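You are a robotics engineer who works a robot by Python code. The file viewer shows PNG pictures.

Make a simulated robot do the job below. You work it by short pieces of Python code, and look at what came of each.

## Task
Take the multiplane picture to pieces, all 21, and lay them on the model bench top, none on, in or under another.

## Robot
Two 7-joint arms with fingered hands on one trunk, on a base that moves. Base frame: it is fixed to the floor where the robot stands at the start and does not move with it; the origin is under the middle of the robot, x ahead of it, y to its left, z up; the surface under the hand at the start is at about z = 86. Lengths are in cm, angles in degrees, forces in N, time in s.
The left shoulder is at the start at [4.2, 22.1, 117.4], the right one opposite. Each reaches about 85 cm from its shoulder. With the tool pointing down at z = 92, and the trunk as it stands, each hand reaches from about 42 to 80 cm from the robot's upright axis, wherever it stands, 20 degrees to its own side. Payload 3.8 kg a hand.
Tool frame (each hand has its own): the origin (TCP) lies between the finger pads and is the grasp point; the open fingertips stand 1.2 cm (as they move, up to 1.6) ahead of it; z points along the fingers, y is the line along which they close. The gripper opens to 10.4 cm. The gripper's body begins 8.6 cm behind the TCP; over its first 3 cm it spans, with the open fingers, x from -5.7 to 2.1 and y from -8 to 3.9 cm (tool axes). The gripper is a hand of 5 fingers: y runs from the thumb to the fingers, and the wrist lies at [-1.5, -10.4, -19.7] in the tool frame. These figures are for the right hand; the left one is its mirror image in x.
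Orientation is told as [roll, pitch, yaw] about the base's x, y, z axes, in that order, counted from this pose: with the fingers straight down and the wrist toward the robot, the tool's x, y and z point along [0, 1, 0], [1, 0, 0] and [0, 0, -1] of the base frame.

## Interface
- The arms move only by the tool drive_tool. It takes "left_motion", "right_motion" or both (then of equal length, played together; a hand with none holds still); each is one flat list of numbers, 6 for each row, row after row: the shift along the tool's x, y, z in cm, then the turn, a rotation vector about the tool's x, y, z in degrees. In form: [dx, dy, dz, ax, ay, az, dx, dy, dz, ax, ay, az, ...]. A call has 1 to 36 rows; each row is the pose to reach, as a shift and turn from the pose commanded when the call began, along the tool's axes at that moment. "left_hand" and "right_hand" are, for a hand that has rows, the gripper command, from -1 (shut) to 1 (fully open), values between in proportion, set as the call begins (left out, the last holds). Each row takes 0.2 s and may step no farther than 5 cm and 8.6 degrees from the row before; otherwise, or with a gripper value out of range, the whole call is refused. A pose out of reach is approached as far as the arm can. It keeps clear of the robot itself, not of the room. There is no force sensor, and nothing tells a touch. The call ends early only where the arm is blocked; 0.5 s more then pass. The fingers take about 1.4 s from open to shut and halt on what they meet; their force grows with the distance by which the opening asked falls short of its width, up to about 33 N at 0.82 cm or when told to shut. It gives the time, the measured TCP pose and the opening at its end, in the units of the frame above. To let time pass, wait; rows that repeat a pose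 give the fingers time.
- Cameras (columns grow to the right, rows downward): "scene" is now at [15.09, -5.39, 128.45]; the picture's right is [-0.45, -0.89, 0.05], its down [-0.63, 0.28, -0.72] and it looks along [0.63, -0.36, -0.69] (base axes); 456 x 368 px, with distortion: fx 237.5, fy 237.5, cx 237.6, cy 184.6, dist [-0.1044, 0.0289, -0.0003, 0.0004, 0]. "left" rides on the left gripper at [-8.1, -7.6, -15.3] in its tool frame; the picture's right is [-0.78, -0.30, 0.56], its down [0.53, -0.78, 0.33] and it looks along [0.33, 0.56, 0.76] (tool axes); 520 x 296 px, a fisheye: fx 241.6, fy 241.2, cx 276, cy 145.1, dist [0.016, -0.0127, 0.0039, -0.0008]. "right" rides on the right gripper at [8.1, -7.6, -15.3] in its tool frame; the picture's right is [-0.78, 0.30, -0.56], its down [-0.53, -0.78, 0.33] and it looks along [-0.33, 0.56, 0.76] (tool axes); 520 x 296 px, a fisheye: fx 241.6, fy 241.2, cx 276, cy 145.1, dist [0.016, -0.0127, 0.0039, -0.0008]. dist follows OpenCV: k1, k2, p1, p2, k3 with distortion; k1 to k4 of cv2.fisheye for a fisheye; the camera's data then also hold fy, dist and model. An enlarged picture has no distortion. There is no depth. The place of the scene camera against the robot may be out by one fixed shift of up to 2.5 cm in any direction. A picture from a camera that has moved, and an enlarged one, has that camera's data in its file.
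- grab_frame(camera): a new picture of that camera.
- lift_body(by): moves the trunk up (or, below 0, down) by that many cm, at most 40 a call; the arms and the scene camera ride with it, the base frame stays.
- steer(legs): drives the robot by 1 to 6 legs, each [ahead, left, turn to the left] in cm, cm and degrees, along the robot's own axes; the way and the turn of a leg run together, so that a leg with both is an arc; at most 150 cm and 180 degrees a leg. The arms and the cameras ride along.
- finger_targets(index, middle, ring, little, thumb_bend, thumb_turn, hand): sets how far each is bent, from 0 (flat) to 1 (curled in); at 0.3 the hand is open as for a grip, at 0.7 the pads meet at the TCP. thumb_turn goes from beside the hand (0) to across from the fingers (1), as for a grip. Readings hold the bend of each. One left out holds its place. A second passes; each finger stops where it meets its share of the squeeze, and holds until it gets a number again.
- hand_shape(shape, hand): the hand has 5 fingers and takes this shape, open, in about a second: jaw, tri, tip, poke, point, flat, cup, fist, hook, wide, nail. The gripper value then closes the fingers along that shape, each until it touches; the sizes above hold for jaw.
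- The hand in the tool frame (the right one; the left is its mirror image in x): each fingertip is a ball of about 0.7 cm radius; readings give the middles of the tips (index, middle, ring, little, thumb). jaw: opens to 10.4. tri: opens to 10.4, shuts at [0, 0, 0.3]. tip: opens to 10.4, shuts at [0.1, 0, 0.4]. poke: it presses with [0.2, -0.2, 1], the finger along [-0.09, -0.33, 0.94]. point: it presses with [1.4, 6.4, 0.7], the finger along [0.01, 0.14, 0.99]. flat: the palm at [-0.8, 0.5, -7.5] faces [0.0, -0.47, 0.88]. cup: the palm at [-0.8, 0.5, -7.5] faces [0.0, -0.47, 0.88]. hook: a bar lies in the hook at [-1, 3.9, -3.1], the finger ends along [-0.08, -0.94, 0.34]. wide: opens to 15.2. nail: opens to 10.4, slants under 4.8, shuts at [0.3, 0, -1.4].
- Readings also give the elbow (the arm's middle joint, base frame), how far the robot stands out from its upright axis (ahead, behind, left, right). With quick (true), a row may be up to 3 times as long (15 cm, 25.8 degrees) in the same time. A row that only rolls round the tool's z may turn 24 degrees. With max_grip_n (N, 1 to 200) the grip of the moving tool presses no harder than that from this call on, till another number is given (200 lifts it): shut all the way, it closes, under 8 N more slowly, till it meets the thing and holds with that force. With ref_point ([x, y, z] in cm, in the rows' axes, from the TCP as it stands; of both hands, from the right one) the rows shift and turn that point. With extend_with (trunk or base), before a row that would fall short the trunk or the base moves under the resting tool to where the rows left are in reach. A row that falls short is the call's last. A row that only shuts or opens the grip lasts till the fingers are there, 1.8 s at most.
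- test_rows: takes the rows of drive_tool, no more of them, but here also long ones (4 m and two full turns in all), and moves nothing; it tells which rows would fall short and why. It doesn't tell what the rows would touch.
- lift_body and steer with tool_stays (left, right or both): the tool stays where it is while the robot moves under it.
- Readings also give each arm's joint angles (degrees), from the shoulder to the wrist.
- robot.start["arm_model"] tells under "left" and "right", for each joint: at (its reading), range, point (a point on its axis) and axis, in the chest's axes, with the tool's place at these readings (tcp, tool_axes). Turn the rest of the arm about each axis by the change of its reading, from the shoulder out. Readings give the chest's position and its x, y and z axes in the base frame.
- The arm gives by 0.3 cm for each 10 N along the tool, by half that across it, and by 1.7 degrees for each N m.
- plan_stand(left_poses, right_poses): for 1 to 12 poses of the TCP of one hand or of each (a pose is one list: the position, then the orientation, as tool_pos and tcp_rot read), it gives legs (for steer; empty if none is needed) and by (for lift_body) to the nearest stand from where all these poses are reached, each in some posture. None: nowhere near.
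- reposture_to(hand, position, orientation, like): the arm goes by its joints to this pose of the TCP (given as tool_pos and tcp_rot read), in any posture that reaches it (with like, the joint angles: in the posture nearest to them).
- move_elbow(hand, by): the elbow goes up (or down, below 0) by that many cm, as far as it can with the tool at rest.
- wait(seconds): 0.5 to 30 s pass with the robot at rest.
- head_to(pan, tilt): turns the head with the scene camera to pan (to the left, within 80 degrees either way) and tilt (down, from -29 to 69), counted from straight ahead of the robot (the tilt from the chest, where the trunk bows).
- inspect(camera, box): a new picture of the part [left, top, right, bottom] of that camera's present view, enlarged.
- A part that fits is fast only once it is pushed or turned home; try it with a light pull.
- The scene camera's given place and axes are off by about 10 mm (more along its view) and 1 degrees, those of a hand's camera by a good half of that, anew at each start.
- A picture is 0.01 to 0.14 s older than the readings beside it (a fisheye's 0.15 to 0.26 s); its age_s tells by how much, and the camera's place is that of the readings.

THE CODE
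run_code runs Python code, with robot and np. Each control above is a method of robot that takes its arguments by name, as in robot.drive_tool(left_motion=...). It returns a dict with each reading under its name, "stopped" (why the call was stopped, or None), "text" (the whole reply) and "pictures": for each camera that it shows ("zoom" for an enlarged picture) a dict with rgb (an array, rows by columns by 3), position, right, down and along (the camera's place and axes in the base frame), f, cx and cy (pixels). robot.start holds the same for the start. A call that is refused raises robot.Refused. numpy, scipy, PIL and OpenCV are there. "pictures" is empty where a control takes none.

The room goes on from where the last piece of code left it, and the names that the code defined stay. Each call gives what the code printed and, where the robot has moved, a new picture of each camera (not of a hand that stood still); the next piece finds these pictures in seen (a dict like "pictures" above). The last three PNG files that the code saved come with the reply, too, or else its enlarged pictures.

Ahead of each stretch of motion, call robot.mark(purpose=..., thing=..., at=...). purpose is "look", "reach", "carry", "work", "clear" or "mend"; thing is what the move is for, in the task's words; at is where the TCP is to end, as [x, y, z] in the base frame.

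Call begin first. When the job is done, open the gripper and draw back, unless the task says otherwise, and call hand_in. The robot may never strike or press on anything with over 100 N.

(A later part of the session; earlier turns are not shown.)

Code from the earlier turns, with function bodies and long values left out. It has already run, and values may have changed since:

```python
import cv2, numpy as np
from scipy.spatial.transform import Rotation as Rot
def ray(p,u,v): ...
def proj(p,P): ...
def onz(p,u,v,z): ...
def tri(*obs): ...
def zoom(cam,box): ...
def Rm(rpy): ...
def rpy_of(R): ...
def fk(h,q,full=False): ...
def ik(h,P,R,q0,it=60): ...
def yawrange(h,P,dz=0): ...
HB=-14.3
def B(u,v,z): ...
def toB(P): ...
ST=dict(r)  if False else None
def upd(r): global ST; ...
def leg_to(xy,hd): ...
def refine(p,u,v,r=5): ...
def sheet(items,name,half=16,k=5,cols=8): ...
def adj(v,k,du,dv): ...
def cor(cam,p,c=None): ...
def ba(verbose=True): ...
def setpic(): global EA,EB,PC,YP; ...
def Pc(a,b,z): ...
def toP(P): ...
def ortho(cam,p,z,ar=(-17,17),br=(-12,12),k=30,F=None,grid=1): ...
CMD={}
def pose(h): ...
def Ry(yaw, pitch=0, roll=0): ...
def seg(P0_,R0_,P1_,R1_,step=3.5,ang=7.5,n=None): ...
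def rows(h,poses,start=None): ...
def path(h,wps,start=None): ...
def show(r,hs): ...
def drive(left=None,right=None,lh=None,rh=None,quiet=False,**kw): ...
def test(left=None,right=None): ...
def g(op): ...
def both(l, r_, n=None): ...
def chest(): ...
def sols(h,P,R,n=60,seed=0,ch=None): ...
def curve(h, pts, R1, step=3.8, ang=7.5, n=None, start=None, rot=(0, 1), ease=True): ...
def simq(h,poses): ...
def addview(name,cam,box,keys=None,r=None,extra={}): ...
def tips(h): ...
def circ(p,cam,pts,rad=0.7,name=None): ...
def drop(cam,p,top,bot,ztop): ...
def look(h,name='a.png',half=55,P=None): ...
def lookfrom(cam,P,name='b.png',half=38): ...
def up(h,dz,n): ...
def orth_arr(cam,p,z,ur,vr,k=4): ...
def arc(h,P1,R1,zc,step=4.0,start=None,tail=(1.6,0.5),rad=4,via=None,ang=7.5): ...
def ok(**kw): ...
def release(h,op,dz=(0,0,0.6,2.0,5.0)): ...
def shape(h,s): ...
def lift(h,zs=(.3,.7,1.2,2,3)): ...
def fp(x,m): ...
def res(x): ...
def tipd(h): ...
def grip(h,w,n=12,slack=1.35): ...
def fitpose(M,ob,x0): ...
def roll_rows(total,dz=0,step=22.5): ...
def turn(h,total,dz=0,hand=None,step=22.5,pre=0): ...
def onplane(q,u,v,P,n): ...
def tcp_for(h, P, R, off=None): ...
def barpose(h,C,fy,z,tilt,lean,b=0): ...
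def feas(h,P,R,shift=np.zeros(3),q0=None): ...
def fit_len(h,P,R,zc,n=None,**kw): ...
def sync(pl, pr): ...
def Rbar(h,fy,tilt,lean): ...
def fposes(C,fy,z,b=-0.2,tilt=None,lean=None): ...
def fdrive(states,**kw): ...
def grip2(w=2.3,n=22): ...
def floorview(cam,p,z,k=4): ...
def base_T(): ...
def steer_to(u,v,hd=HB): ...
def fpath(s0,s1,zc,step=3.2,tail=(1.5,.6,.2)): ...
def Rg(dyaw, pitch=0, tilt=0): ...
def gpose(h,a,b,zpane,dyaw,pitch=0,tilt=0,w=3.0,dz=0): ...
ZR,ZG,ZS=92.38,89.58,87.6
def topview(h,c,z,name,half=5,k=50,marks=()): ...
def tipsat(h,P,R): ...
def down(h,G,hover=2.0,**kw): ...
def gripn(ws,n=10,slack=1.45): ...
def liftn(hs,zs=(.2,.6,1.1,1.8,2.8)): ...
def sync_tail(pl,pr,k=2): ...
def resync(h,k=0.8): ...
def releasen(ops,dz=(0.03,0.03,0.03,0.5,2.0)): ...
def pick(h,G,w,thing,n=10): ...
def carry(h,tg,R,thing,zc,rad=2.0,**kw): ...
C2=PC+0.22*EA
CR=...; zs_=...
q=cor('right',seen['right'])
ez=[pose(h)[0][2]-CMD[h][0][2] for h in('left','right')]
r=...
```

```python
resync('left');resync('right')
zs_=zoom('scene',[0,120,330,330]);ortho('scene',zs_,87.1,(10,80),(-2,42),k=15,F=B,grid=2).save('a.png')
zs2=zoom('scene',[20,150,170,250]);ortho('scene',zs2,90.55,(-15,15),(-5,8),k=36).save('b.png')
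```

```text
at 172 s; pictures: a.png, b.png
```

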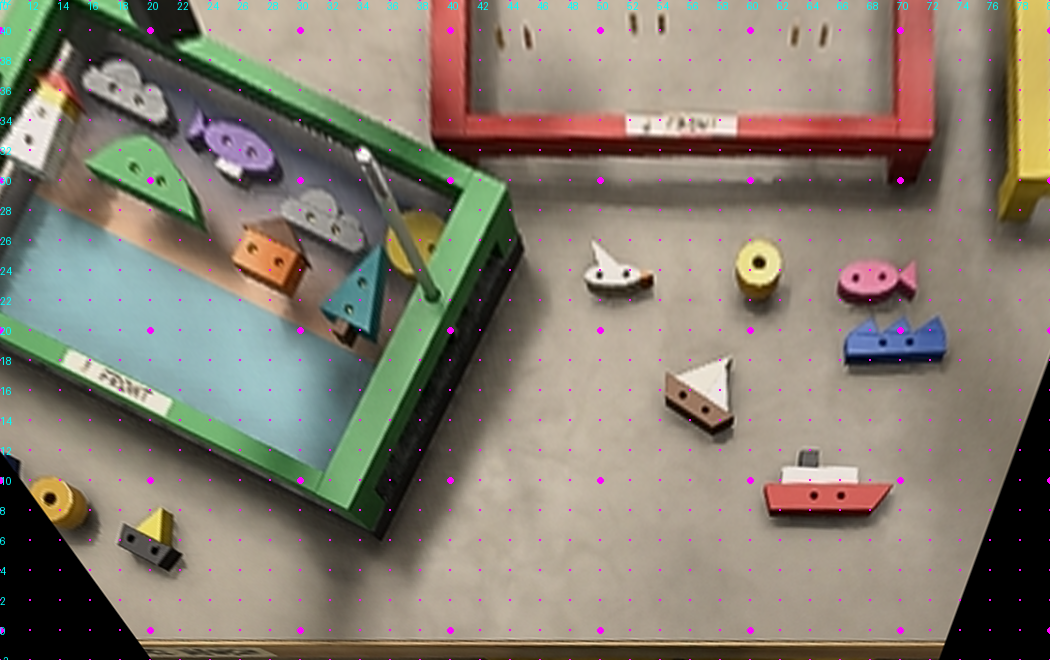

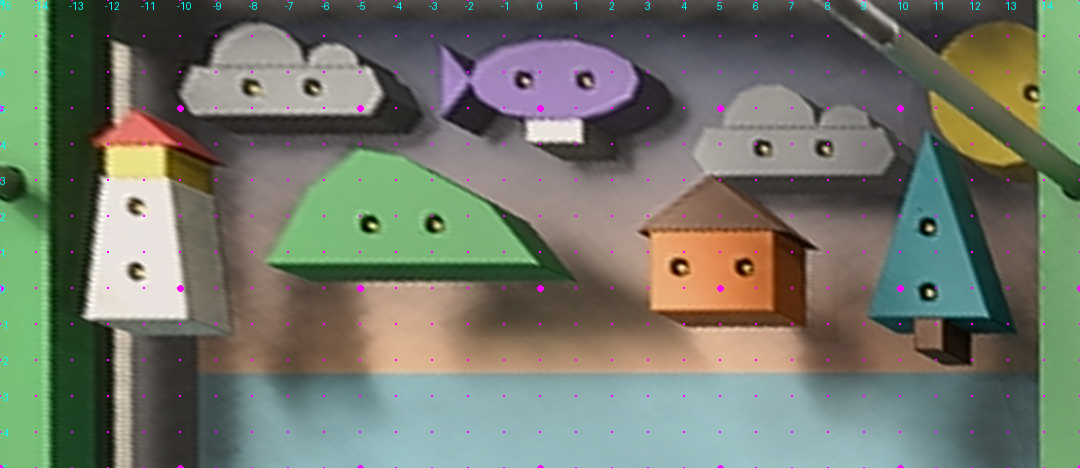

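```python
gl=gpose('left',-4.35,2.28,ZG-.05,0,0,w=3.15)
x,y,hh=ST['robot x, y, heading'];sh=np.array([x,y,0])-B(33,-33.3,0)
tl=(np.r_[gl[0][:2],99.5]+sh,gl[1]);tr=(Pc(21,-1,99.5)+sh,Ry(YP+10))
pl=curve('left',[CMD['left'][0]+[0,0,8],tl[0]],tl[1],ang=8.3,rot=(0.1,1));pr=curve('right',[CMD['right'][0]+[0,0,8],tr[0]],tr[1],ang=8.3,rot=(0.1,1))
pl,pr=sync(pl,pr);print(len(pl),simq('left',pl)[-1],simq('right',pr)[-1])
def camB(h,P,R): return toB(P+R@np.array([8.1 if h=='right' else -8.1,-7.6,-15.3]))
print(np.array([np.r_[toB(P),camB('left',P,R)] for P,R in pl]))
robot.mark(purpose='reach',thing='hill figure',at=list(gl[0]))
if ok(left=pl,right=pr):
    r=drive(left=pl,right=pr,lh=g(4.3),rh=g(4.7))
    steer_to(33,-33.3);resync('left');resync('right')
    P,R=gl;r=drive(left=curve('left',[P+[0,0,6],P+[0,0,1.8]],R,step=3.3));resync('left')
    topview('left',(-5,2),90.55,'a.png',marks=tipsat('left',*gl))
```

```text
15 [ 111.96   39.57 -108.26   89.64   85.18  -48.2    28.59    0.  ] [103.12  45.61 -93.71 124.33  57.61 -91.44  94.8    0.  ]
[[ 41.05  42.49  92.54  32.47  26.96  99.08]
 [ 41.13  42.26  93.65  33.08  26.58 100.49]
 [ 41.25  41.91  94.74  34.29  25.99 102.18]
 [ 41.46  41.3   95.68  35.59  25.25 103.77]
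 [ 41.72  40.59  96.52  36.92  24.53 105.27]
 [ 42.    39.77  97.27  38.28  23.81 106.69]
 [ 42.34  38.82  97.82  39.65  23.07 107.93]
 [ 42.68  37.83  98.28  41.01  22.41 109.08]
 [ 43.04  36.82  98.67  42.34  21.82 110.16]
 [ 43.41  35.76  98.93  43.63  21.3  111.1 ]
 [ 43.78  34.7   99.14  44.88  20.87 111.99]
 [ 44.16  33.63  99.31  46.06  20.53 112.81]
 [ 44.54  32.55  99.4   47.17  20.27 113.53]
 [ 44.92  31.47  99.47  48.21  20.08 114.2 ]
 [ 45.3   30.39  99.5   49.17  19.98 114.8 ]]
t 175.4 stopped: None
left P [ 64.51 -51.08  99.3 ] pic [14.29 15.16 99.3 ] rot [-0.1, -0.3, -40.3] err [-0.05  0.02 -0.2 ] open 4.28 q [111.2, 40.0, -107.6, 90.1, 84.1, -48.3, 29.3]
   tips idx [-0.09  2.68 -1.4 ] th [-0.07 -2.97 -1.5 ] mid [ 0.82 -0.3  -4.74] bend [0.63, 0.93, 0.95, 0.97, 0.41, 1.0]
right P [ 45.25 -68.55  99.47] pic [40.1  11.96 99.47] rot [-0.1, -0.2, -30.5] err [-0.09 -0.28 -0.03] open 4.77 q [100.8, 45.8, -91.7, 124.4, 56.2, -92.3, 93.8]
   tips idx [ 0.18  3.12 -1.46] th [ 0.09 -3.06 -1.55] mid [-0.91 -0.4  -4.62] bend [0.6, 0.93, 0.95, 0.96, 0.39, 1.0]
leg [-3.1 22.6  0. ] at [ 33.05 -33.64   0.  ] -14.6 None 177.7 dy -0.15
t 178.8 stopped: None
left P [ 67.33 -28.75  90.65] pic [-4.47  2.72 90.65] rot [0.0, -0.1, -40.7] err [ 0.22 -0.3  -0.01] open 4.28 q [103.6, 38.3, -111.6, 88.4, 76.0, -40.0, 33.8]
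   tips idx [-0.09  2.68 -1.4 ] th [-0.07 -2.97 -1.5 ] mid [ 0.82 -0.3  -4.74] bend [0.63, 0.93, 0.95, 0.97, 0.41, 1.0]
at 179 s; pictures: scene, right, left, a.png
```

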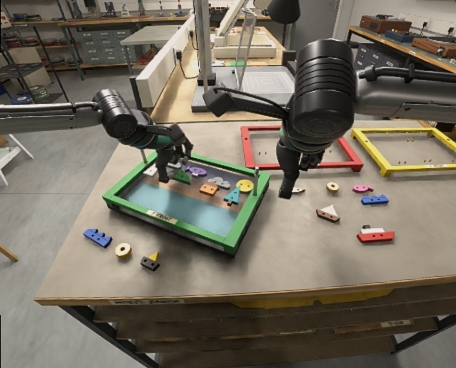

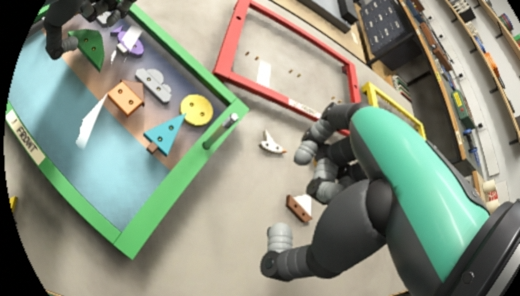

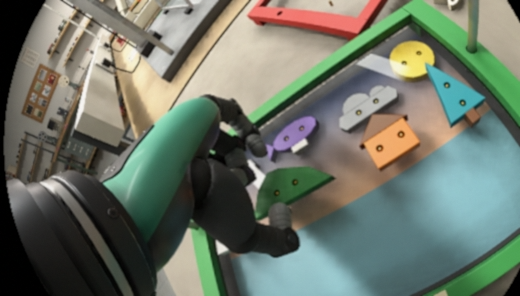

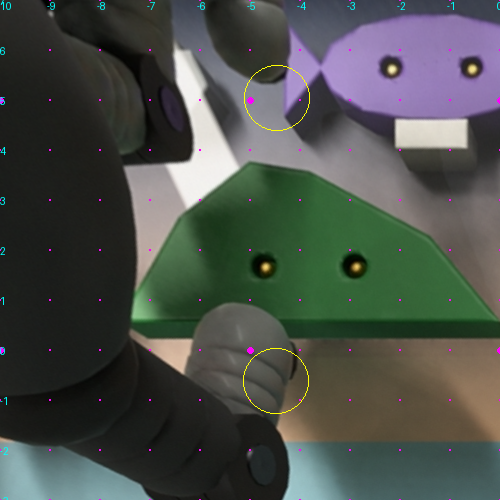

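```python
gl=gpose('left',-4.35,2.22,ZG-.07,0,0,w=3.1)
good=pick('left',gl,3.1,'hill figure')
gr=gpose('right',4.8,1.28,ZG-.05,0,0,w=3.7)
if good:
    tg=B(6.8,4.4,85.38);pl=arc('left',tg,Ry(HB-10),93.5,rad=2.5,step=3.6)
    pr=arc('right',gr[0]+[0,0,1.8],gr[1],99.5,tail=None,rad=3)
    pr=[CMD['right']]*2+pr;pr+=[pr[-1]]*(len(pl)-len(pr))
    print(len(pl),len(pr),simq('left',pl)[-1])
    robot.mark(purpose='carry',thing='hill figure',at=list(tg))
    if ok(left=pl,right=pr):
        r=drive(left=pl,right=pr);print(tipd('left'));resync('right')
        look('left',half=60,name='b.png');topview('right',(6,1),90.55,'c.png',marks=tipsat('right',*gr))
```

```text
down err [-0.21  0.14  0.17] None
t 181.4 stopped: None
left P [ 66.87 -28.38  88.88] pic [-4.45  2.13 88.88] rot [0.0, -0.1, -40.7] err [-0.19  0.03  0.04] open 2.68 q [101.9, 38.7, -112.0, 88.5, 73.7, -38.5, 35.0]
   tips idx [-0.18  2.11 -1.37] th [-0.23 -2.13 -1.48] mid [ 0.77 -0.38 -5.53] bend [0.71, 0.98, 1.0, 1.0, 0.5, 1.0]
left [-4.27  4.24 90.25] [-4.22 -0.   90.36] dist 4.24
lifted None {'left': 4.14}
good True
12 12 [ 105.96   92.89 -127.27  138.52   36.62  -46.84   56.12    0.01]
t 186.1 stopped: None
left P [48.51 -7.12 85.39] pic [ -8.58 -25.65  85.39] rot [0.1, 0.3, -24.3] err [-0.37  0.26  0.01] open 2.55 q [102.5, 93.6, -123.8, 138.9, 37.1, -47.0, 55.4]
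   tips idx [-0.25  1.98 -1.29] th [-0.21 -2.15 -1.51] mid [ 0.76 -0.25 -5.92] bend [0.71, 1.0, 1.0, 1.0, 0.5, 1.0]
right P [ 59.99 -35.15  90.46] pic [ 5.17  1.34 90.46] rot [0.0, -0.2, -40.6] err [-0.12 -0.1  -0.2 ] open 4.77 q [91.5, 10.2, -96.5, 83.2, 49.6, -89.4, 102.3]
   tips idx [ 0.18  3.12 -1.46] th [ 0.09 -3.06 -1.55] mid [-0.91 -0.4  -4.62] bend [0.6, 0.93, 0.95, 0.96, 0.39, 1.0]
4.13604883917006
at 186 s; pictures: scene, right, left, a.png, b.png, c.png
```

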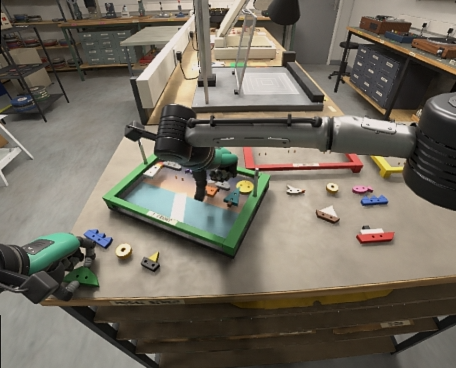

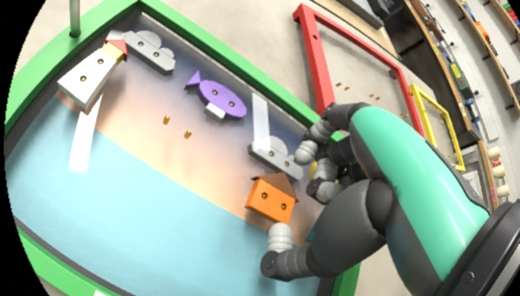

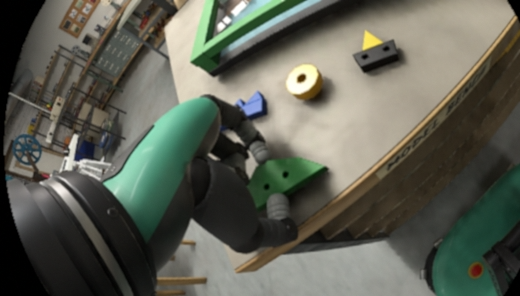

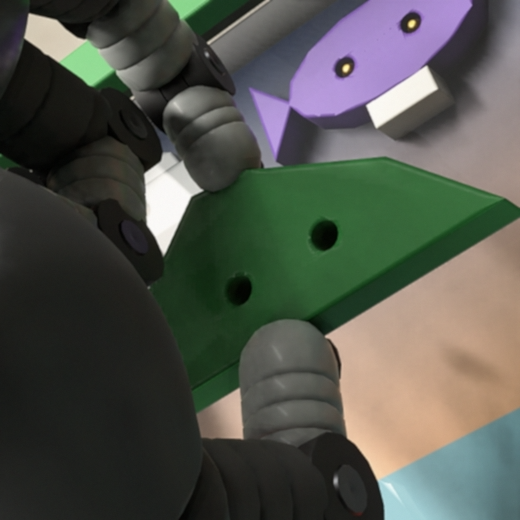

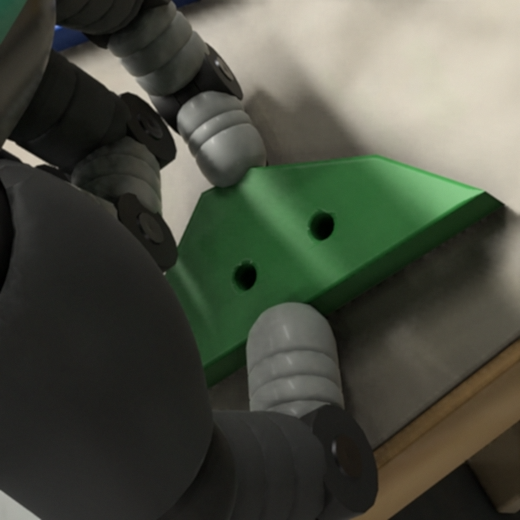

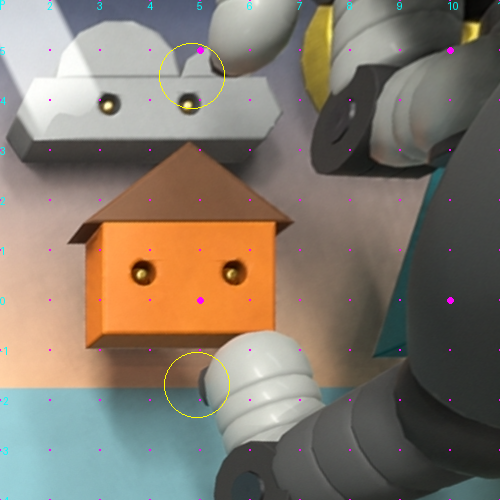

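```python
robot.mark(purpose='clear',thing='hill figure',at=list(CMD['left'][0]+[0,0,2]))
releasen({'left':4.3})
for uv in[(56.3,6.5),(49.3,6.5),(42.3,6)]:
    print(uv,['fall short' not in test(right=arc('right',B(*uv,85.35),Ry(HB+y_),99,ang=8.3,rad=3)) for y_ in(-20,0,20)])
robot.mark(purpose='reach',thing='house figure',at=list(gr[0]))
gr=gpose('right',4.82,1.27,ZG-.05,0,0,w=3.7)
good=pick('right',gr,3.75,'house figure')
```

```text
left released 5.92 [-0.2   0.15  0.04]
(56.3, 6.5) [True, True, True]
(49.3, 6.5) [True, True, True]
(42.3, 6) [True, True, True]
down err [0.06 0.05 0.13] None
t 190.0 stopped: None
right P [ 60.2  -35.02  88.97] pic [ 4.93  1.41 88.97] rot [0.0, 0.1, -40.7] err [0.12 0.04 0.11] open 3.67 q [90.8, 9.5, -98.0, 81.5, 49.4, -87.6, 102.8]
   tips idx [ 0.14  2.28 -1.39] th [ 0.14 -2.84 -1.37] mid [-0.91 -0.4  -4.62] bend [0.7, 0.93, 0.95, 0.96, 0.42, 1.0]
right [ 4.79  3.69 90.36] [ 4.8  -1.43 90.34] dist 5.12
lifted None {'right': 3.54}
good False
at 192 s; pictures: scene, right, left, a.png
```

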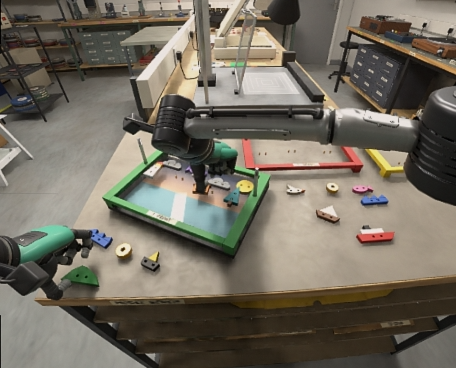

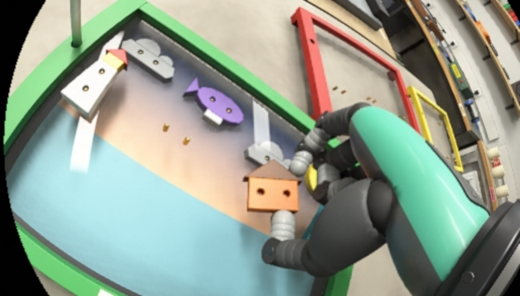

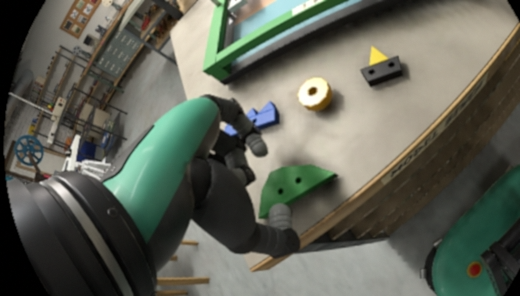

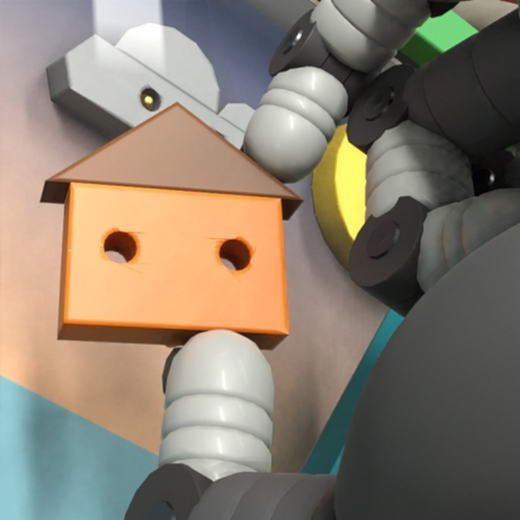

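```python
import time
z1=look('right',half=55,name='a.png');time.sleep(1.5);z2=look('right',half=55,name='b.png')
r=robot.grab_frame(camera='right');print(r['text'][:120]);
g1,g2=[cv2.cvtColor(z['rgb'][80:360,30:320],cv2.COLOR_RGB2GRAY).astype(np.float32) for z in(z1,z2)];print(cv2.phaseCorrelate(g1,g2),np.abs(g1-g2).mean())
lookfrom('scene',tips('right')[[0,4]].mean(0),name='c.png',half=22);
```

```text
taken
((-0.01446126435891415, 0.0010884046943999692), 0.9882604952211733) 9.5202465
at 192 s; pictures: a.png, b.png, c.png
```

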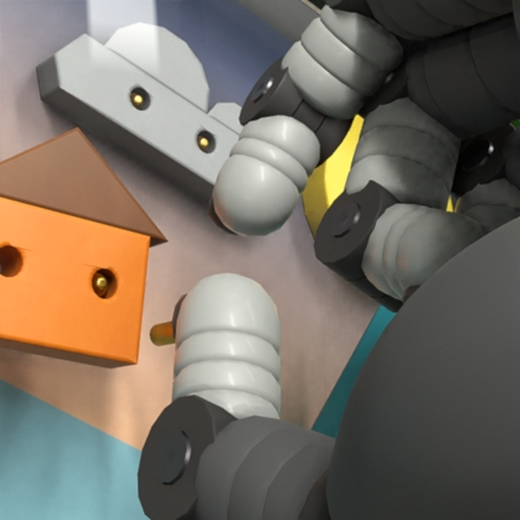

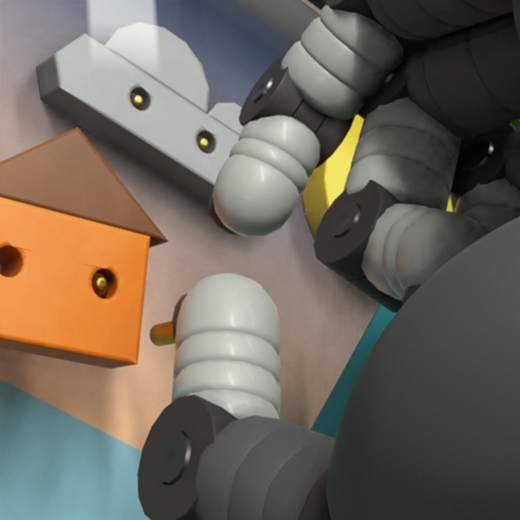

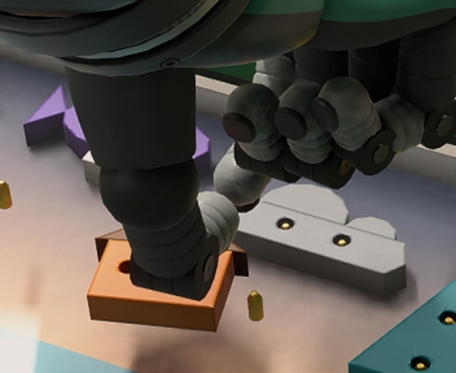

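```python
topview('right',(4,0.5),90.55,'a.png',half=6,k=50);
zs2=lookfrom('scene',Pc(8,0,90.5),name='c.png',half=26);ortho('scene',zs2,90.55,(2,16),(-5,7),k=50).save('b.png')
```

```text
at 192 s; pictures: a.png, c.png, b.png
```

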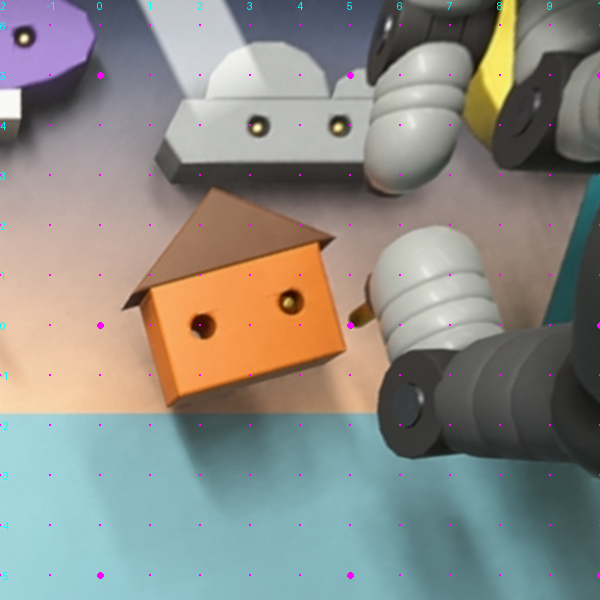

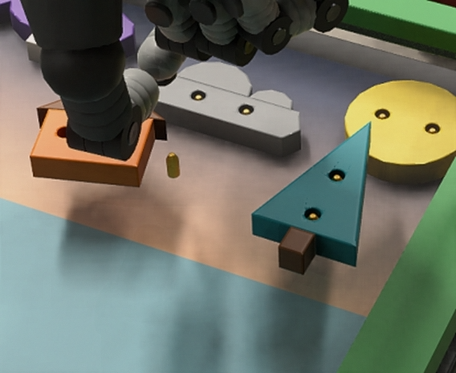

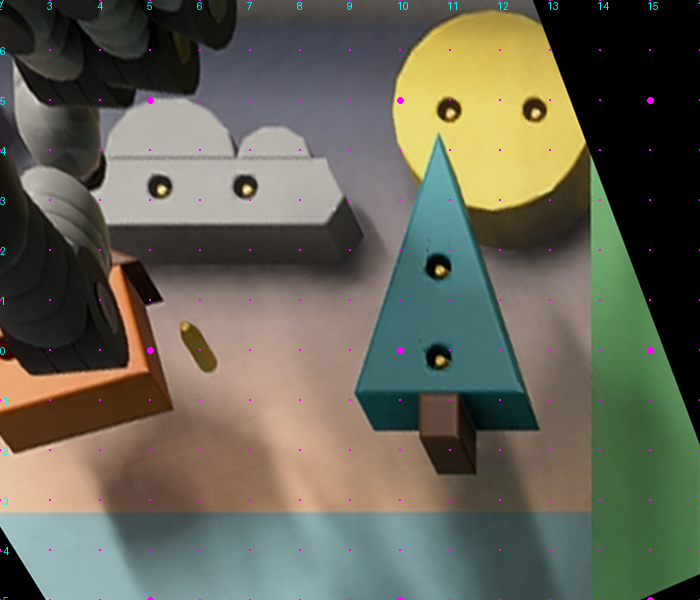

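```python
R_=Ry(YP);io=np.array([0.15,3.1,-1.42])
def idx_at(a,b,dz=0): return (Pc(a,b,ZG+0.87+dz)-R_@io,R_)
robot.mark(purpose='mend',thing='house figure',at=list(idx_at(.55,-.9)[0]))
pr=path('right',[idx_at(.35,2.3,2.6)+(dict(n=4),)])+[idx_at(.3,2.3,2.0),idx_at(.3,2.3,.8),idx_at(.3,2.3,0),idx_at(.35,1.6),idx_at(.33,.9),idx_at(.35,.2),idx_at(.43,-.4),idx_at(.55,-.9),idx_at(.2,-.9,.3),idx_at(.2,-.9,1.8)]
if ok(right=pr):
    r=drive(right=pr,rh=g(4.65));resync('right')
    topview('right',(4,0.5),90.55,'a.png',half=6,k=50);zs2=lookfrom('scene',Pc(4,0,90.5),name='c.png',half=26);ortho('scene',zs2,90.55,(-2,10),(-5,7),k=50).save('b.png')
```

```text
t 195.7 stopped: None
right P [ 59.29 -28.1   90.82] pic [ 0.28 -3.79 90.82] rot [-0.1, 0.2, -40.5] err [ 0.2  -0.08 -0.01] open 4.78 q [91.6, -1.0, -96.2, 76.5, 51.3, -92.6, 105.3]
   tips idx [ 0.12  2.94 -1.41] th [ 0.17 -3.13 -1.47] mid [-0.96 -0.4  -4.7 ] bend [0.61, 0.93, 0.95, 0.96, 0.39, 1.0]
at 196 s; pictures: scene, right, a.png, c.png, b.png
```

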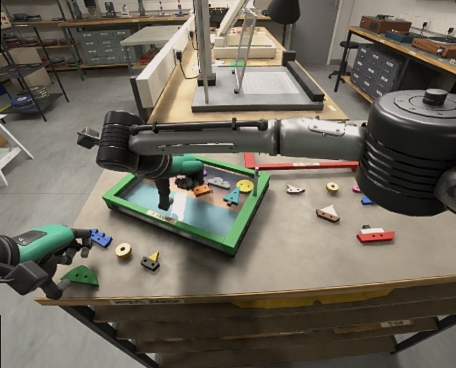

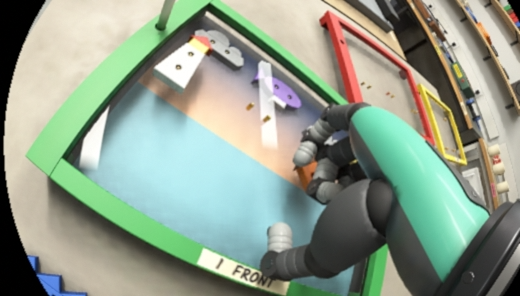

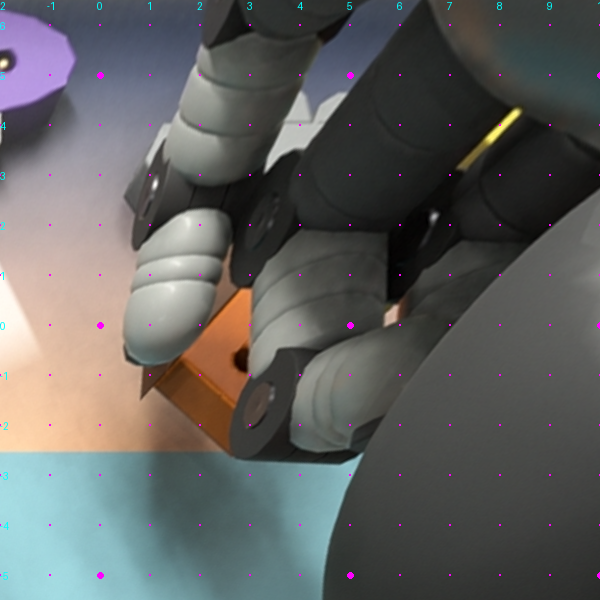

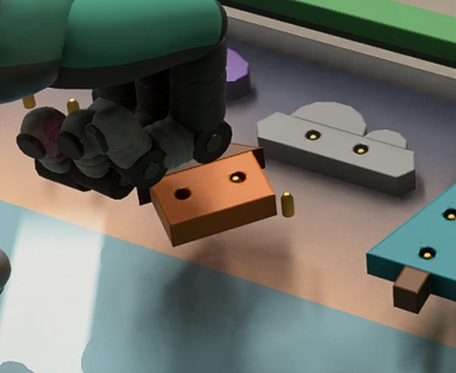

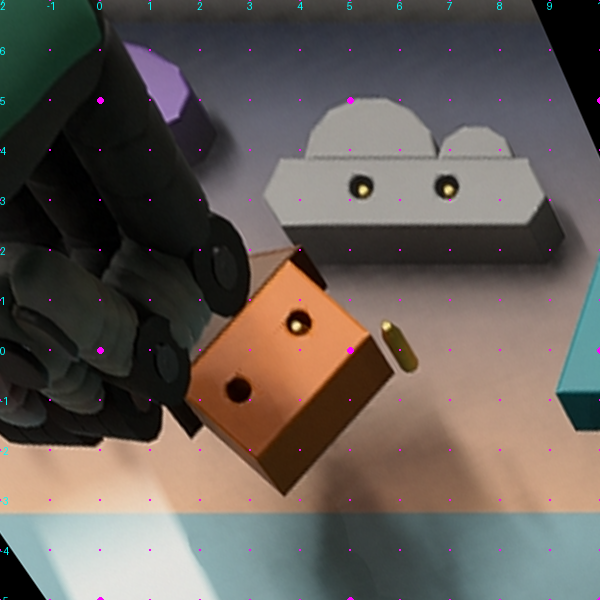

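```python
def gripn(ws,n=8,slack=1.45):
    a={h:[CMD[h]] for h in ws};a.update({h[0]+'h':-1 for h in ws})
    r=drive(**a,max_grip_n=n,quiet=True);good=False
    for i in range(4):
        d={h:tipd(h) for h in ws}
        if all(d[h]<ws[h]+1.22 for h in ws):good=True;break
        print('still',d,r['time']);r=upd(robot.wait(seconds=0.5))
        if all(abs(d[h]-tipd(h))<.05 for h in ws):good=all(tipd(h)<ws[h]+slack for h in ws);break
    show(r,ws)
    for h in ws:T=tips(h);print(h,toP(T[0]),toP(T[4]),'dist',round(tipd(h),2))
    return good and all(tipd(h)>ws[h]+0.5 for h in ws)
gr=gpose('right',3.4,-0.15,ZG-.07,-42.5,0,w=3.45)
robot.mark(purpose='mend',thing='house figure',at=list(gr[0]))
pr=seg(*CMD['right'],gr[0]+[0,0,1.8],gr[1],ang=8.3)
if ok(right=pr):
    r=drive(right=pr,rh=g(4.5));resync('right')
    topview('right',(4,0.5),90.55,'b.png',half=5,k=50,marks=tipsat('right',*gr))
```

```text
t 197.3 stopped: None
right P [ 59.73 -32.76  90.51] pic [ 3.53 -0.42 90.51] rot [0.2, 0.1, -83.6] err [-0.08  0.18 -0.13] open 4.51 q [87.3, -10.3, -90.1, 52.8, 53.7, -110.0, 128.3]
   tips idx [ 0.13  2.85 -1.49] th [ 0.12 -3.11 -1.47] mid [-0.96 -0.4  -4.7 ] bend [0.62, 0.93, 0.95, 0.96, 0.4, 1.0]
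at 197 s; pictures: scene, right, b.png
```

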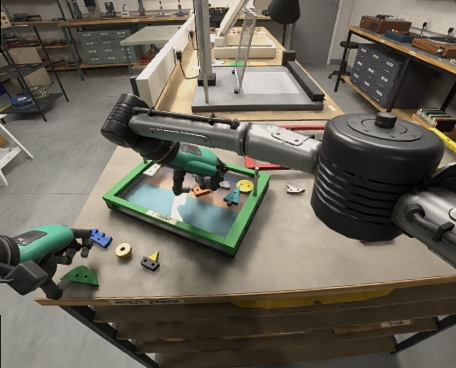

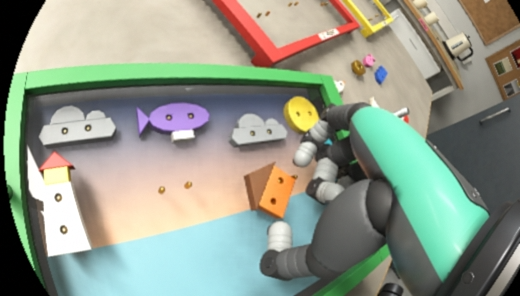

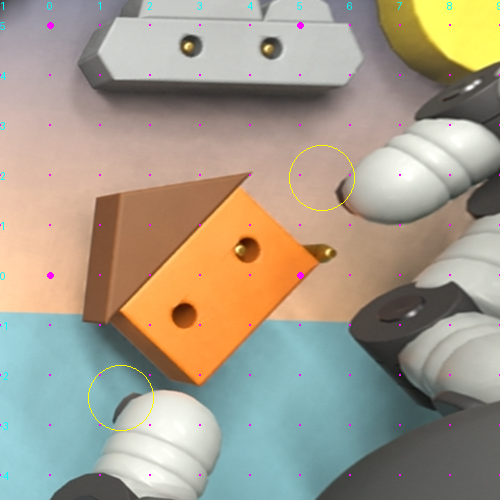

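```python
gr=gpose('right',3.36,-0.15,ZG-.07,-42.5,0,w=3.45)
good=pick('right',gr,3.45,'house figure',n=9)
gl=gpose('left',-11.2,0.7,ZG-.05,-90,6,22,w=2.35)
print(gl[1]@[1.5,-10.4,-19.7]@np.array([EA,EB,[0,0,1]]).T)
if good:
    tg=B(57,6.3,85.35);pr=arc('right',tg,Ry(HB-15),99,rad=2.5,ang=8.3)
    pl=arc('left',gl[0]+[0,0,2.2],gl[1],96,tail=None,rad=3,ang=8.3)
    pl=[CMD['left']]*1+pl;pl+=[pl[-1]]*(len(pr)-len(pl));print(len(pl),len(pr),simq('left',pl)[-1])
    print(np.array([np.r_[toP(a[0]),toP(b[0])] for a,b in zip(pl,pr)]))
```

```text
down err [-0.01 -0.02 -0.06] None
t 199.8 stopped: None
right P [ 59.83 -32.92  88.78] pic [ 3.58 -0.24 88.78] rot [0.2, 0.0, -82.8] err [-0.01 -0.01 -0.06] open 2.87 q [85.8, -10.6, -90.9, 51.6, 52.6, -108.2, 127.8]
   tips idx [ 0.22  2.12 -1.47] th [ 0.19 -2.33 -1.5 ] mid [-0.94 -0.41 -5.12] bend [0.71, 0.96, 0.98, 1.0, 0.5, 1.0]
right [ 4.85  1.48 90.25] [ 1.89 -1.85 90.28] dist 4.45
lifted None {'right': 4.42}
good True
[-8.28 -6.36 19.74]
16 15 [  93.78   35.58  -97.23   57.22  128.85  -66.88 -110.95    0.  ]
[[ -8.61 -25.4   87.41   3.58  -0.24  95.44]
 [ -8.61 -25.4   91.28   4.8   -0.27  98.77]
 [ -8.66 -24.87  94.99   8.57  -0.38  99.  ]
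 [ -8.86 -22.86  95.98  12.37  -0.49  99.  ]
 [ -9.08 -20.7   96.    16.17  -0.6   99.  ]
 [ -9.29 -18.54  96.    19.97  -0.71  99.  ]
 [ -9.51 -16.38  96.    23.77  -0.82  99.  ]
 [ -9.72 -14.22  96.    27.57  -0.93  99.  ]
 [ -9.93 -12.06  96.    31.37  -1.03  99.  ]
 [-10.15  -9.9   96.    34.97  -1.14  98.25]
 [-10.36  -7.74  96.    35.48  -1.15  94.56]
 [-10.58  -5.58  96.    35.48  -1.15  90.75]
 [-10.79  -3.42  96.    35.48  -1.15  86.95]
 [-11.01  -1.26  95.99  35.48  -1.15  85.85]
 [-11.21   0.78  95.15  35.48  -1.15  85.35]]
at 201 s; pictures: scene, right, a.png
```

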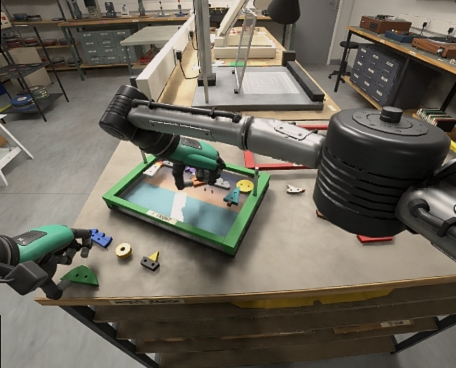

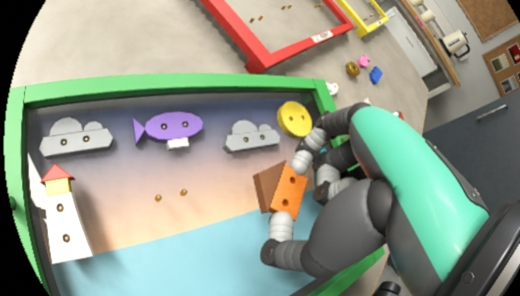

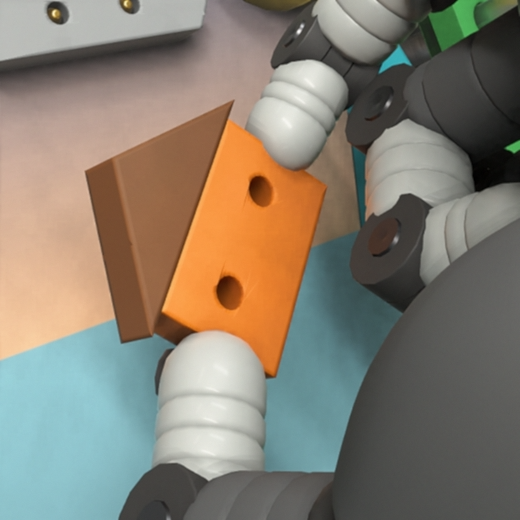

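```python
pl=[CMD['left']]+arc('left',gl[0]+[0,0,2.2],gl[1],97,tail=None,rad=3,ang=8.3)
pl,pr2=sync(pl,pr[:-2]);pr2=pr2+pr[-2:];pl+=[pl[-1]]*2
robot.mark(purpose='carry',thing='house figure',at=list(tg))
if ok(left=pl,right=pr2):
    r=drive(left=pl,right=pr2,lh=g(3.1));print(tipd('right'));resync('left')
    look('right',half=55,name='b.png');topview('left',(-11.5,1.5),90.55,'a.png',marks=tipsat('left',*gl));lookfrom('scene',Pc(-12,1,91),name='c.png',half=26)
```

```text
t 205.3 stopped: None
left P [ 70.68 -22.81  91.58] pic [-11.16   1.38  91.58] rot [22.1, 5.7, -128.4] err [-0.12 -0.05  0.03] open 3.15 q [92.5, 36.3, -95.0, 58.4, 126.8, -67.0, -109.9]
   tips idx [-0.21  2.21 -1.42] th [-0.24 -2.38 -1.48] mid [ 0.72 -0.32 -4.75] bend [0.7, 0.93, 0.95, 0.96, 0.5, 1.0]
right P [ 38.28 -56.54  85.38] pic [35.55 -1.15 85.38] rot [-0.2, 0.3, -29.3] err [-0.05 -0.05  0.03] open 2.81 q [93.7, 74.5, -114.6, 137.3, 30.3, -70.8, 93.3]
   tips idx [ 0.15  2.09 -1.34] th [ 0.2  -2.28 -1.52] mid [-0.87 -0.33 -5.83] bend [0.71, 1.0, 1.0, 1.0, 0.5, 1.0]
4.373991312291325
at 205 s; pictures: scene, right, left, b.png, a.png, c.png
```

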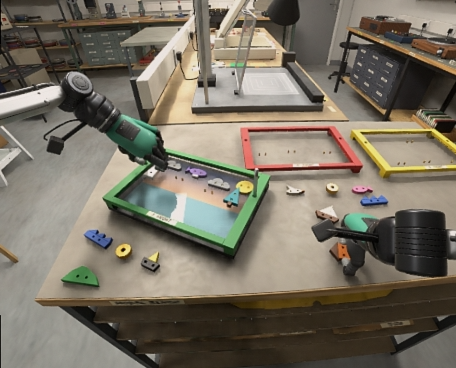

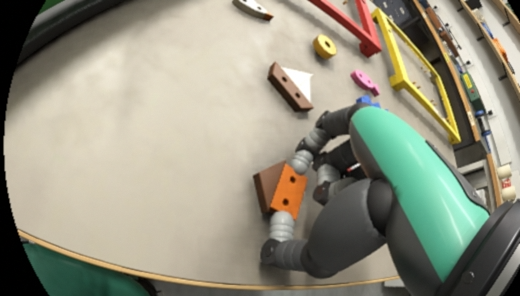

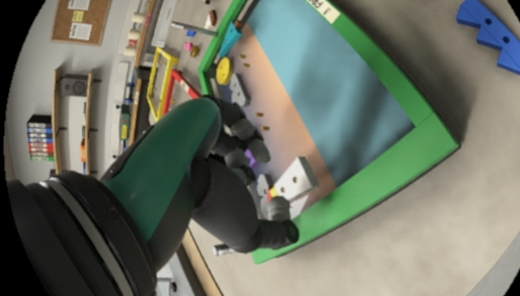

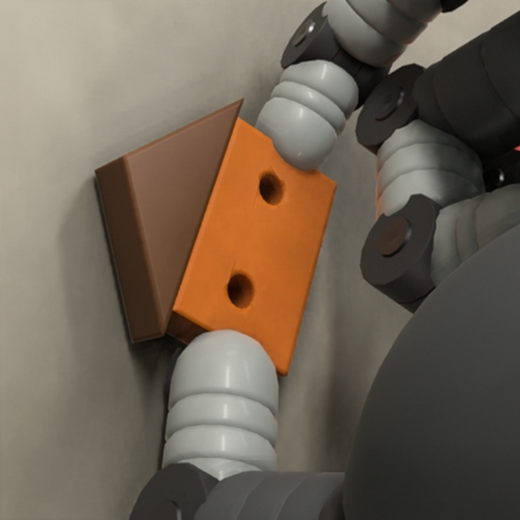

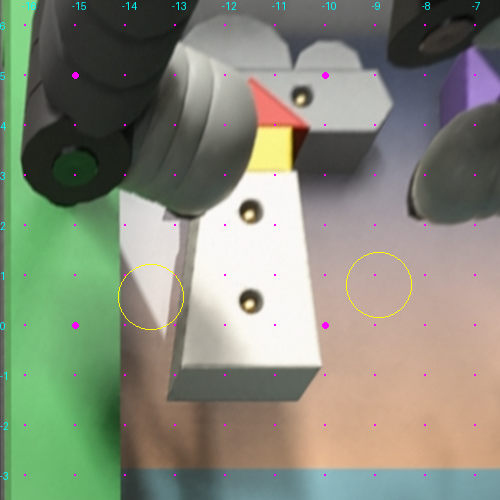

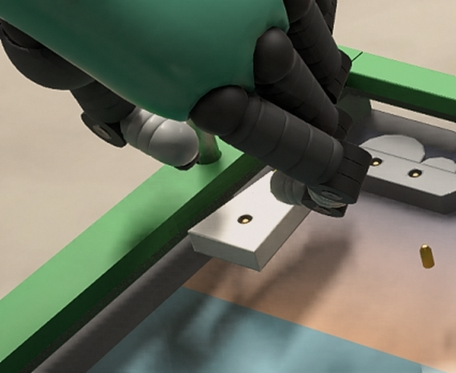

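```python
robot.mark(purpose='clear',thing='house figure',at=list(CMD['right'][0]+[0,0,2]))
releasen({'right':4.6})
gl=gpose('left',-11.3,0.7,ZG-.1,-90,6,22,w=2.35)
gr=gpose('right',10.35,-0.8,ZG-.05,62,6,0,w=2.15)
# lean the wrist away from the rod, about the closing line
Rt=Rot.from_rotvec(gr[1][:,1]*np.radians(-15)).as_matrix();print(toP(Rt@gr[1]@[0,0,-10]+PC))
if toP(Rt@gr[1]@[0,0,-10]+PC)[1]>0:Rt=Rt.T
Rtree=Rt@gr[1];gr=(tcp_for('right',Pc(10.35,-0.8,ZG-.05+.87+.17+.03),Rtree),Rtree)
robot.mark(purpose='reach',thing='lighthouse and tree figures',at=list(gl[0]))
pr=arc('right',gr[0]+[0,0,2.2],gr[1],99,tail=None,rad=3,ang=8.3)
P,R=gl;pl=[CMD['left']]*(len(pr)-3)+[(P+[0,0,z_],R) for z_ in(1.0,.3,0)]
if ok(left=pl,right=pr):
    r=drive(left=pl,right=pr,rh=g(3.0));resync('right')
    T=tips('left');print(toP(T[0]),toP(T[4]))
    look('left',half=50,name='a.png');topview('right',(11,0.5),90.55,'b.png',marks=tipsat('right',*gr));lookfrom('scene',Pc(-12,1,91),name='c.png',half=26)
```

```text
right released 6.15 [ 0.04 -0.14  0.03]
[-2.11 -1.81  9.61]
t 210.2 stopped: None
left P [ 70.98 -22.62  89.72] pic [-11.5    1.49  89.72] rot [22.3, 5.7, -128.3] err [0.12 0.06 0.42] open 3.14 q [90.7, 35.2, -95.7, 56.1, 127.5, -65.8, -112.2]
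   tips idx [-0.21  2.21 -1.42] th [-0.24 -2.38 -1.48] mid [ 0.72 -0.32 -4.75] bend [0.7, 0.93, 0.95, 0.96, 0.5, 1.0]
right P [ 54.98 -38.17  91.54] pic [10.73 -0.49 91.54] rot [-15.2, 6.1, 21.3] err [-0.17  0.09  0.1 ] open 3.12 q [102.3, 28.1, -106.0, 103.6, 58.8, -62.2, 45.2]
   tips idx [ 0.1   2.19 -1.46] th [ 0.13 -2.2  -1.61] mid [-0.85 -0.39 -4.81] bend [0.7, 0.93, 0.95, 0.96, 0.5, 1.0]
[-9.15  0.85 90.73] [-13.7    0.61  91.23]
at 210 s; pictures: scene, right, left, a.png, b.png, c.png
```

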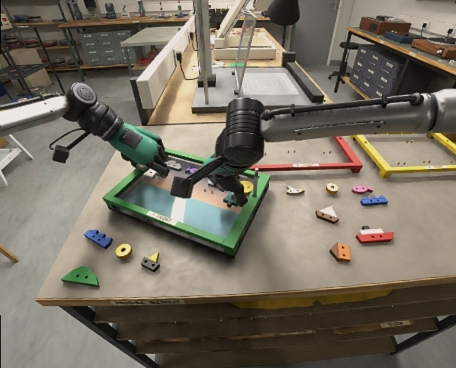

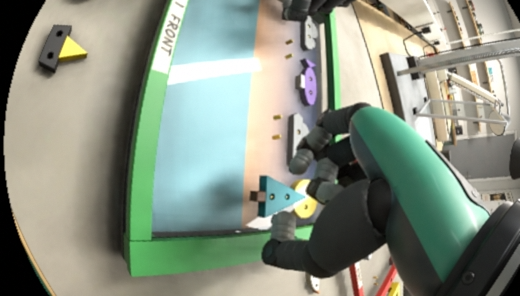

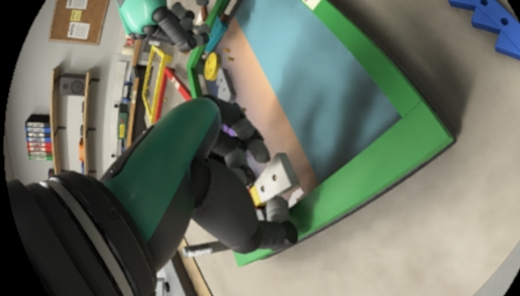

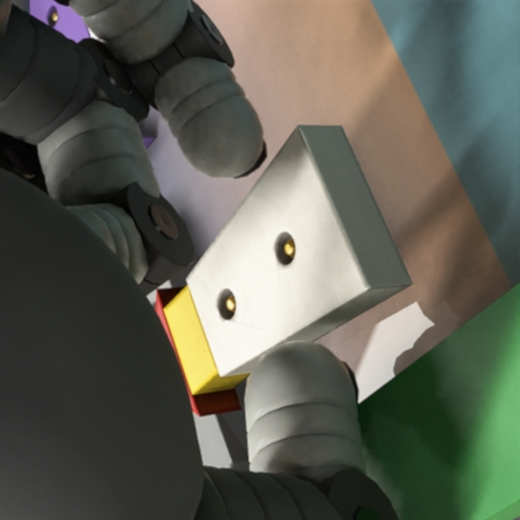

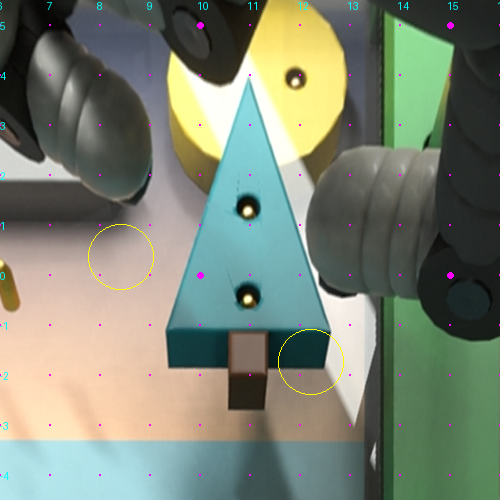

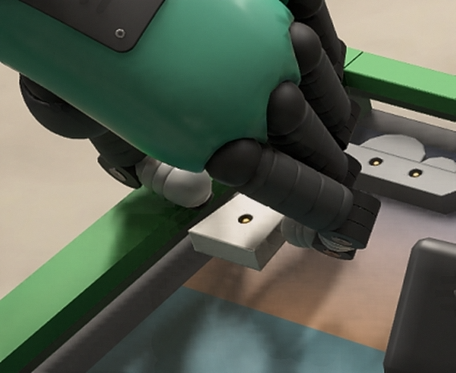

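```python
good=gripn({'left':2.35},8)
look('left',half=50,name='c.png')
if good:
    robot.mark(purpose='work',thing='lighthouse figure',at=list(CMD['left'][0]+[0,0,2.8]))
    liftn(['left'],(.3,.6,1.0,1.5,2.1,2.9))
look('left',half=50,name='a.png');zt=topview('right',(11,0.5),90.55,'b.png',marks=tipsat('right',*gr))
```

```text
t 211.5 stopped: None
left P [ 70.87 -22.56  89.6 ] pic [-11.47   1.36  89.6 ] rot [22.1, 5.5, -128.3] err [0.01 0.12 0.3 ] open 1.94 q [90.6, 35.2, -95.7, 56.1, 127.5, -65.8, -112.3]
   tips idx [-0.28  1.58 -1.41] th [-0.17 -1.76 -1.54] mid [ 0.77 -0.33 -5.21] bend [0.72, 0.96, 0.98, 0.99, 0.5, 1.0]
left [-9.75  0.65 90.64] [-13.06   0.56  91.13] dist 3.34
lifted None {'left': 3.42}
at 213 s; pictures: scene, left, c.png, a.png, b.png
```

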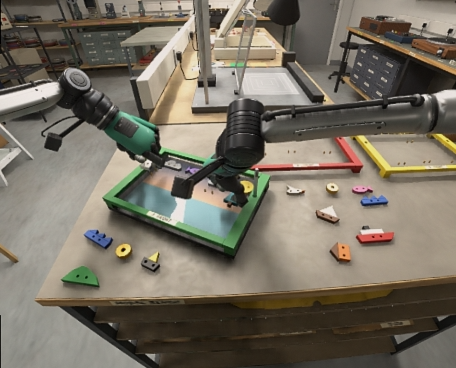

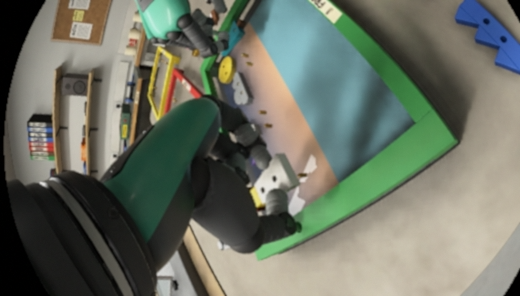

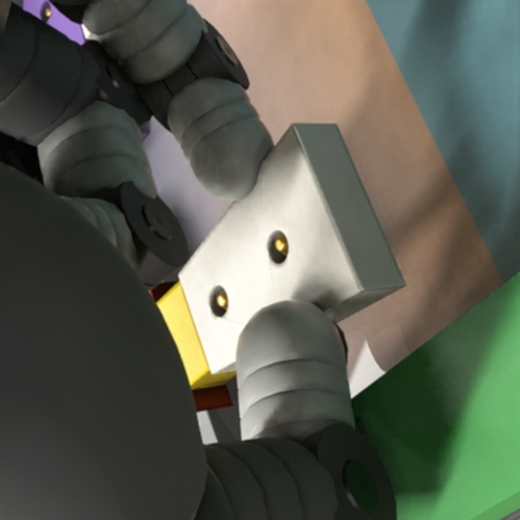

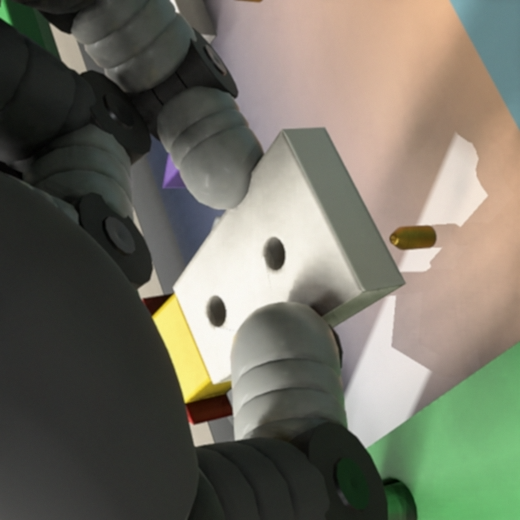

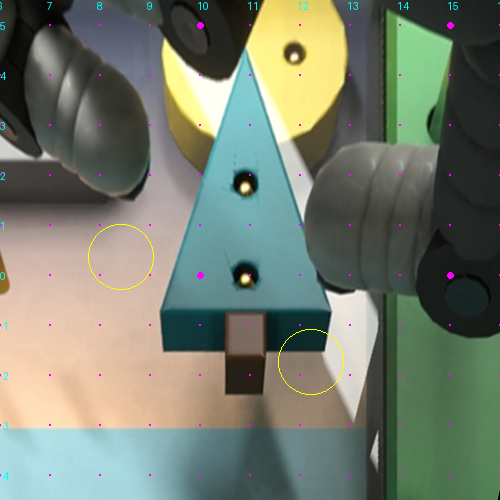

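```python
P,R=CMD['left'];tg=Pc(-22.0,-2.3,86.05)
pl=path('left',[(Pc(-11.6,-1.8,93),None,dict(n=1))]);pl+=curve('left',[Pc(-12,-5,93.2),Pc(-22,-4.5,94),Pc(-22,-2.5,92),tg+[0,0,1.5]],R,start=pl[-1],step=3)+[(tg+[0,0,.5],R),(tg,R)]
print(np.array([toP(p) for p,_ in pl]))
gr=(gr[0]+0.1*EB+0.05*EA+[0,0,.1],gr[1]);P,R=gr
pr=[CMD['right']]*(len(pl)-3)+[(P+[0,0,z_],R) for z_ in(1,.3,0)]
robot.mark(purpose='carry',thing='lighthouse figure',at=list(tg))
if ok(left=pl,right=pr):
    r=drive(left=pl,right=pr);print(tipd('left'));T=tips('right');print(toP(T[0]),toP(T[4]))
    look('left',half=50,name='a.png');look('right',half=50,name='b.png')
```

```text
[[-11.6   -1.8   93.  ]
 [-13.35  -3.44  93.19]
 [-15.82  -3.93  93.22]
 [-18.33  -3.88  92.95]
 [-20.62  -3.39  92.06]
 [-21.85  -2.66  90.04]
 [-22.    -2.3   87.55]
 [-22.    -2.3   86.55]
 [-22.    -2.3   86.05]]
t 215.5 stopped: None
left P [ 74.95 -12.22  86.19] pic [-21.97  -2.29  86.19] rot [22.1, 5.5, -128.3] err [-0.02 -0.03  0.14] open 1.88 q [85.1, 31.2, -91.1, 29.0, 129.6, -78.4, -132.4]
   tips idx [-0.32  1.61 -1.36] th [-0.24 -1.79 -1.51] mid [ 0.76 -0.38 -5.49] bend [0.73, 0.98, 1.0, 1.0, 0.5, 1.0]
right P [ 55.22 -38.36  89.25] pic [10.72 -0.18 89.25] rot [-14.8, 5.8, 21.2] err [ 0.03 -0.   -0.09] open 3.12 q [99.8, 28.2, -106.9, 102.7, 55.9, -60.3, 46.2]
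   tips idx [ 0.1   2.19 -1.46] th [ 0.13 -2.2  -1.61] mid [-0.85 -0.39 -4.81] bend [0.7, 0.93, 0.95, 0.96, 0.5, 1.0]
3.4042473470651338
[ 8.45  0.49 90.41] [12.26 -1.61 90.99]
at 215 s; pictures: scene, right, left, a.png, b.png
```

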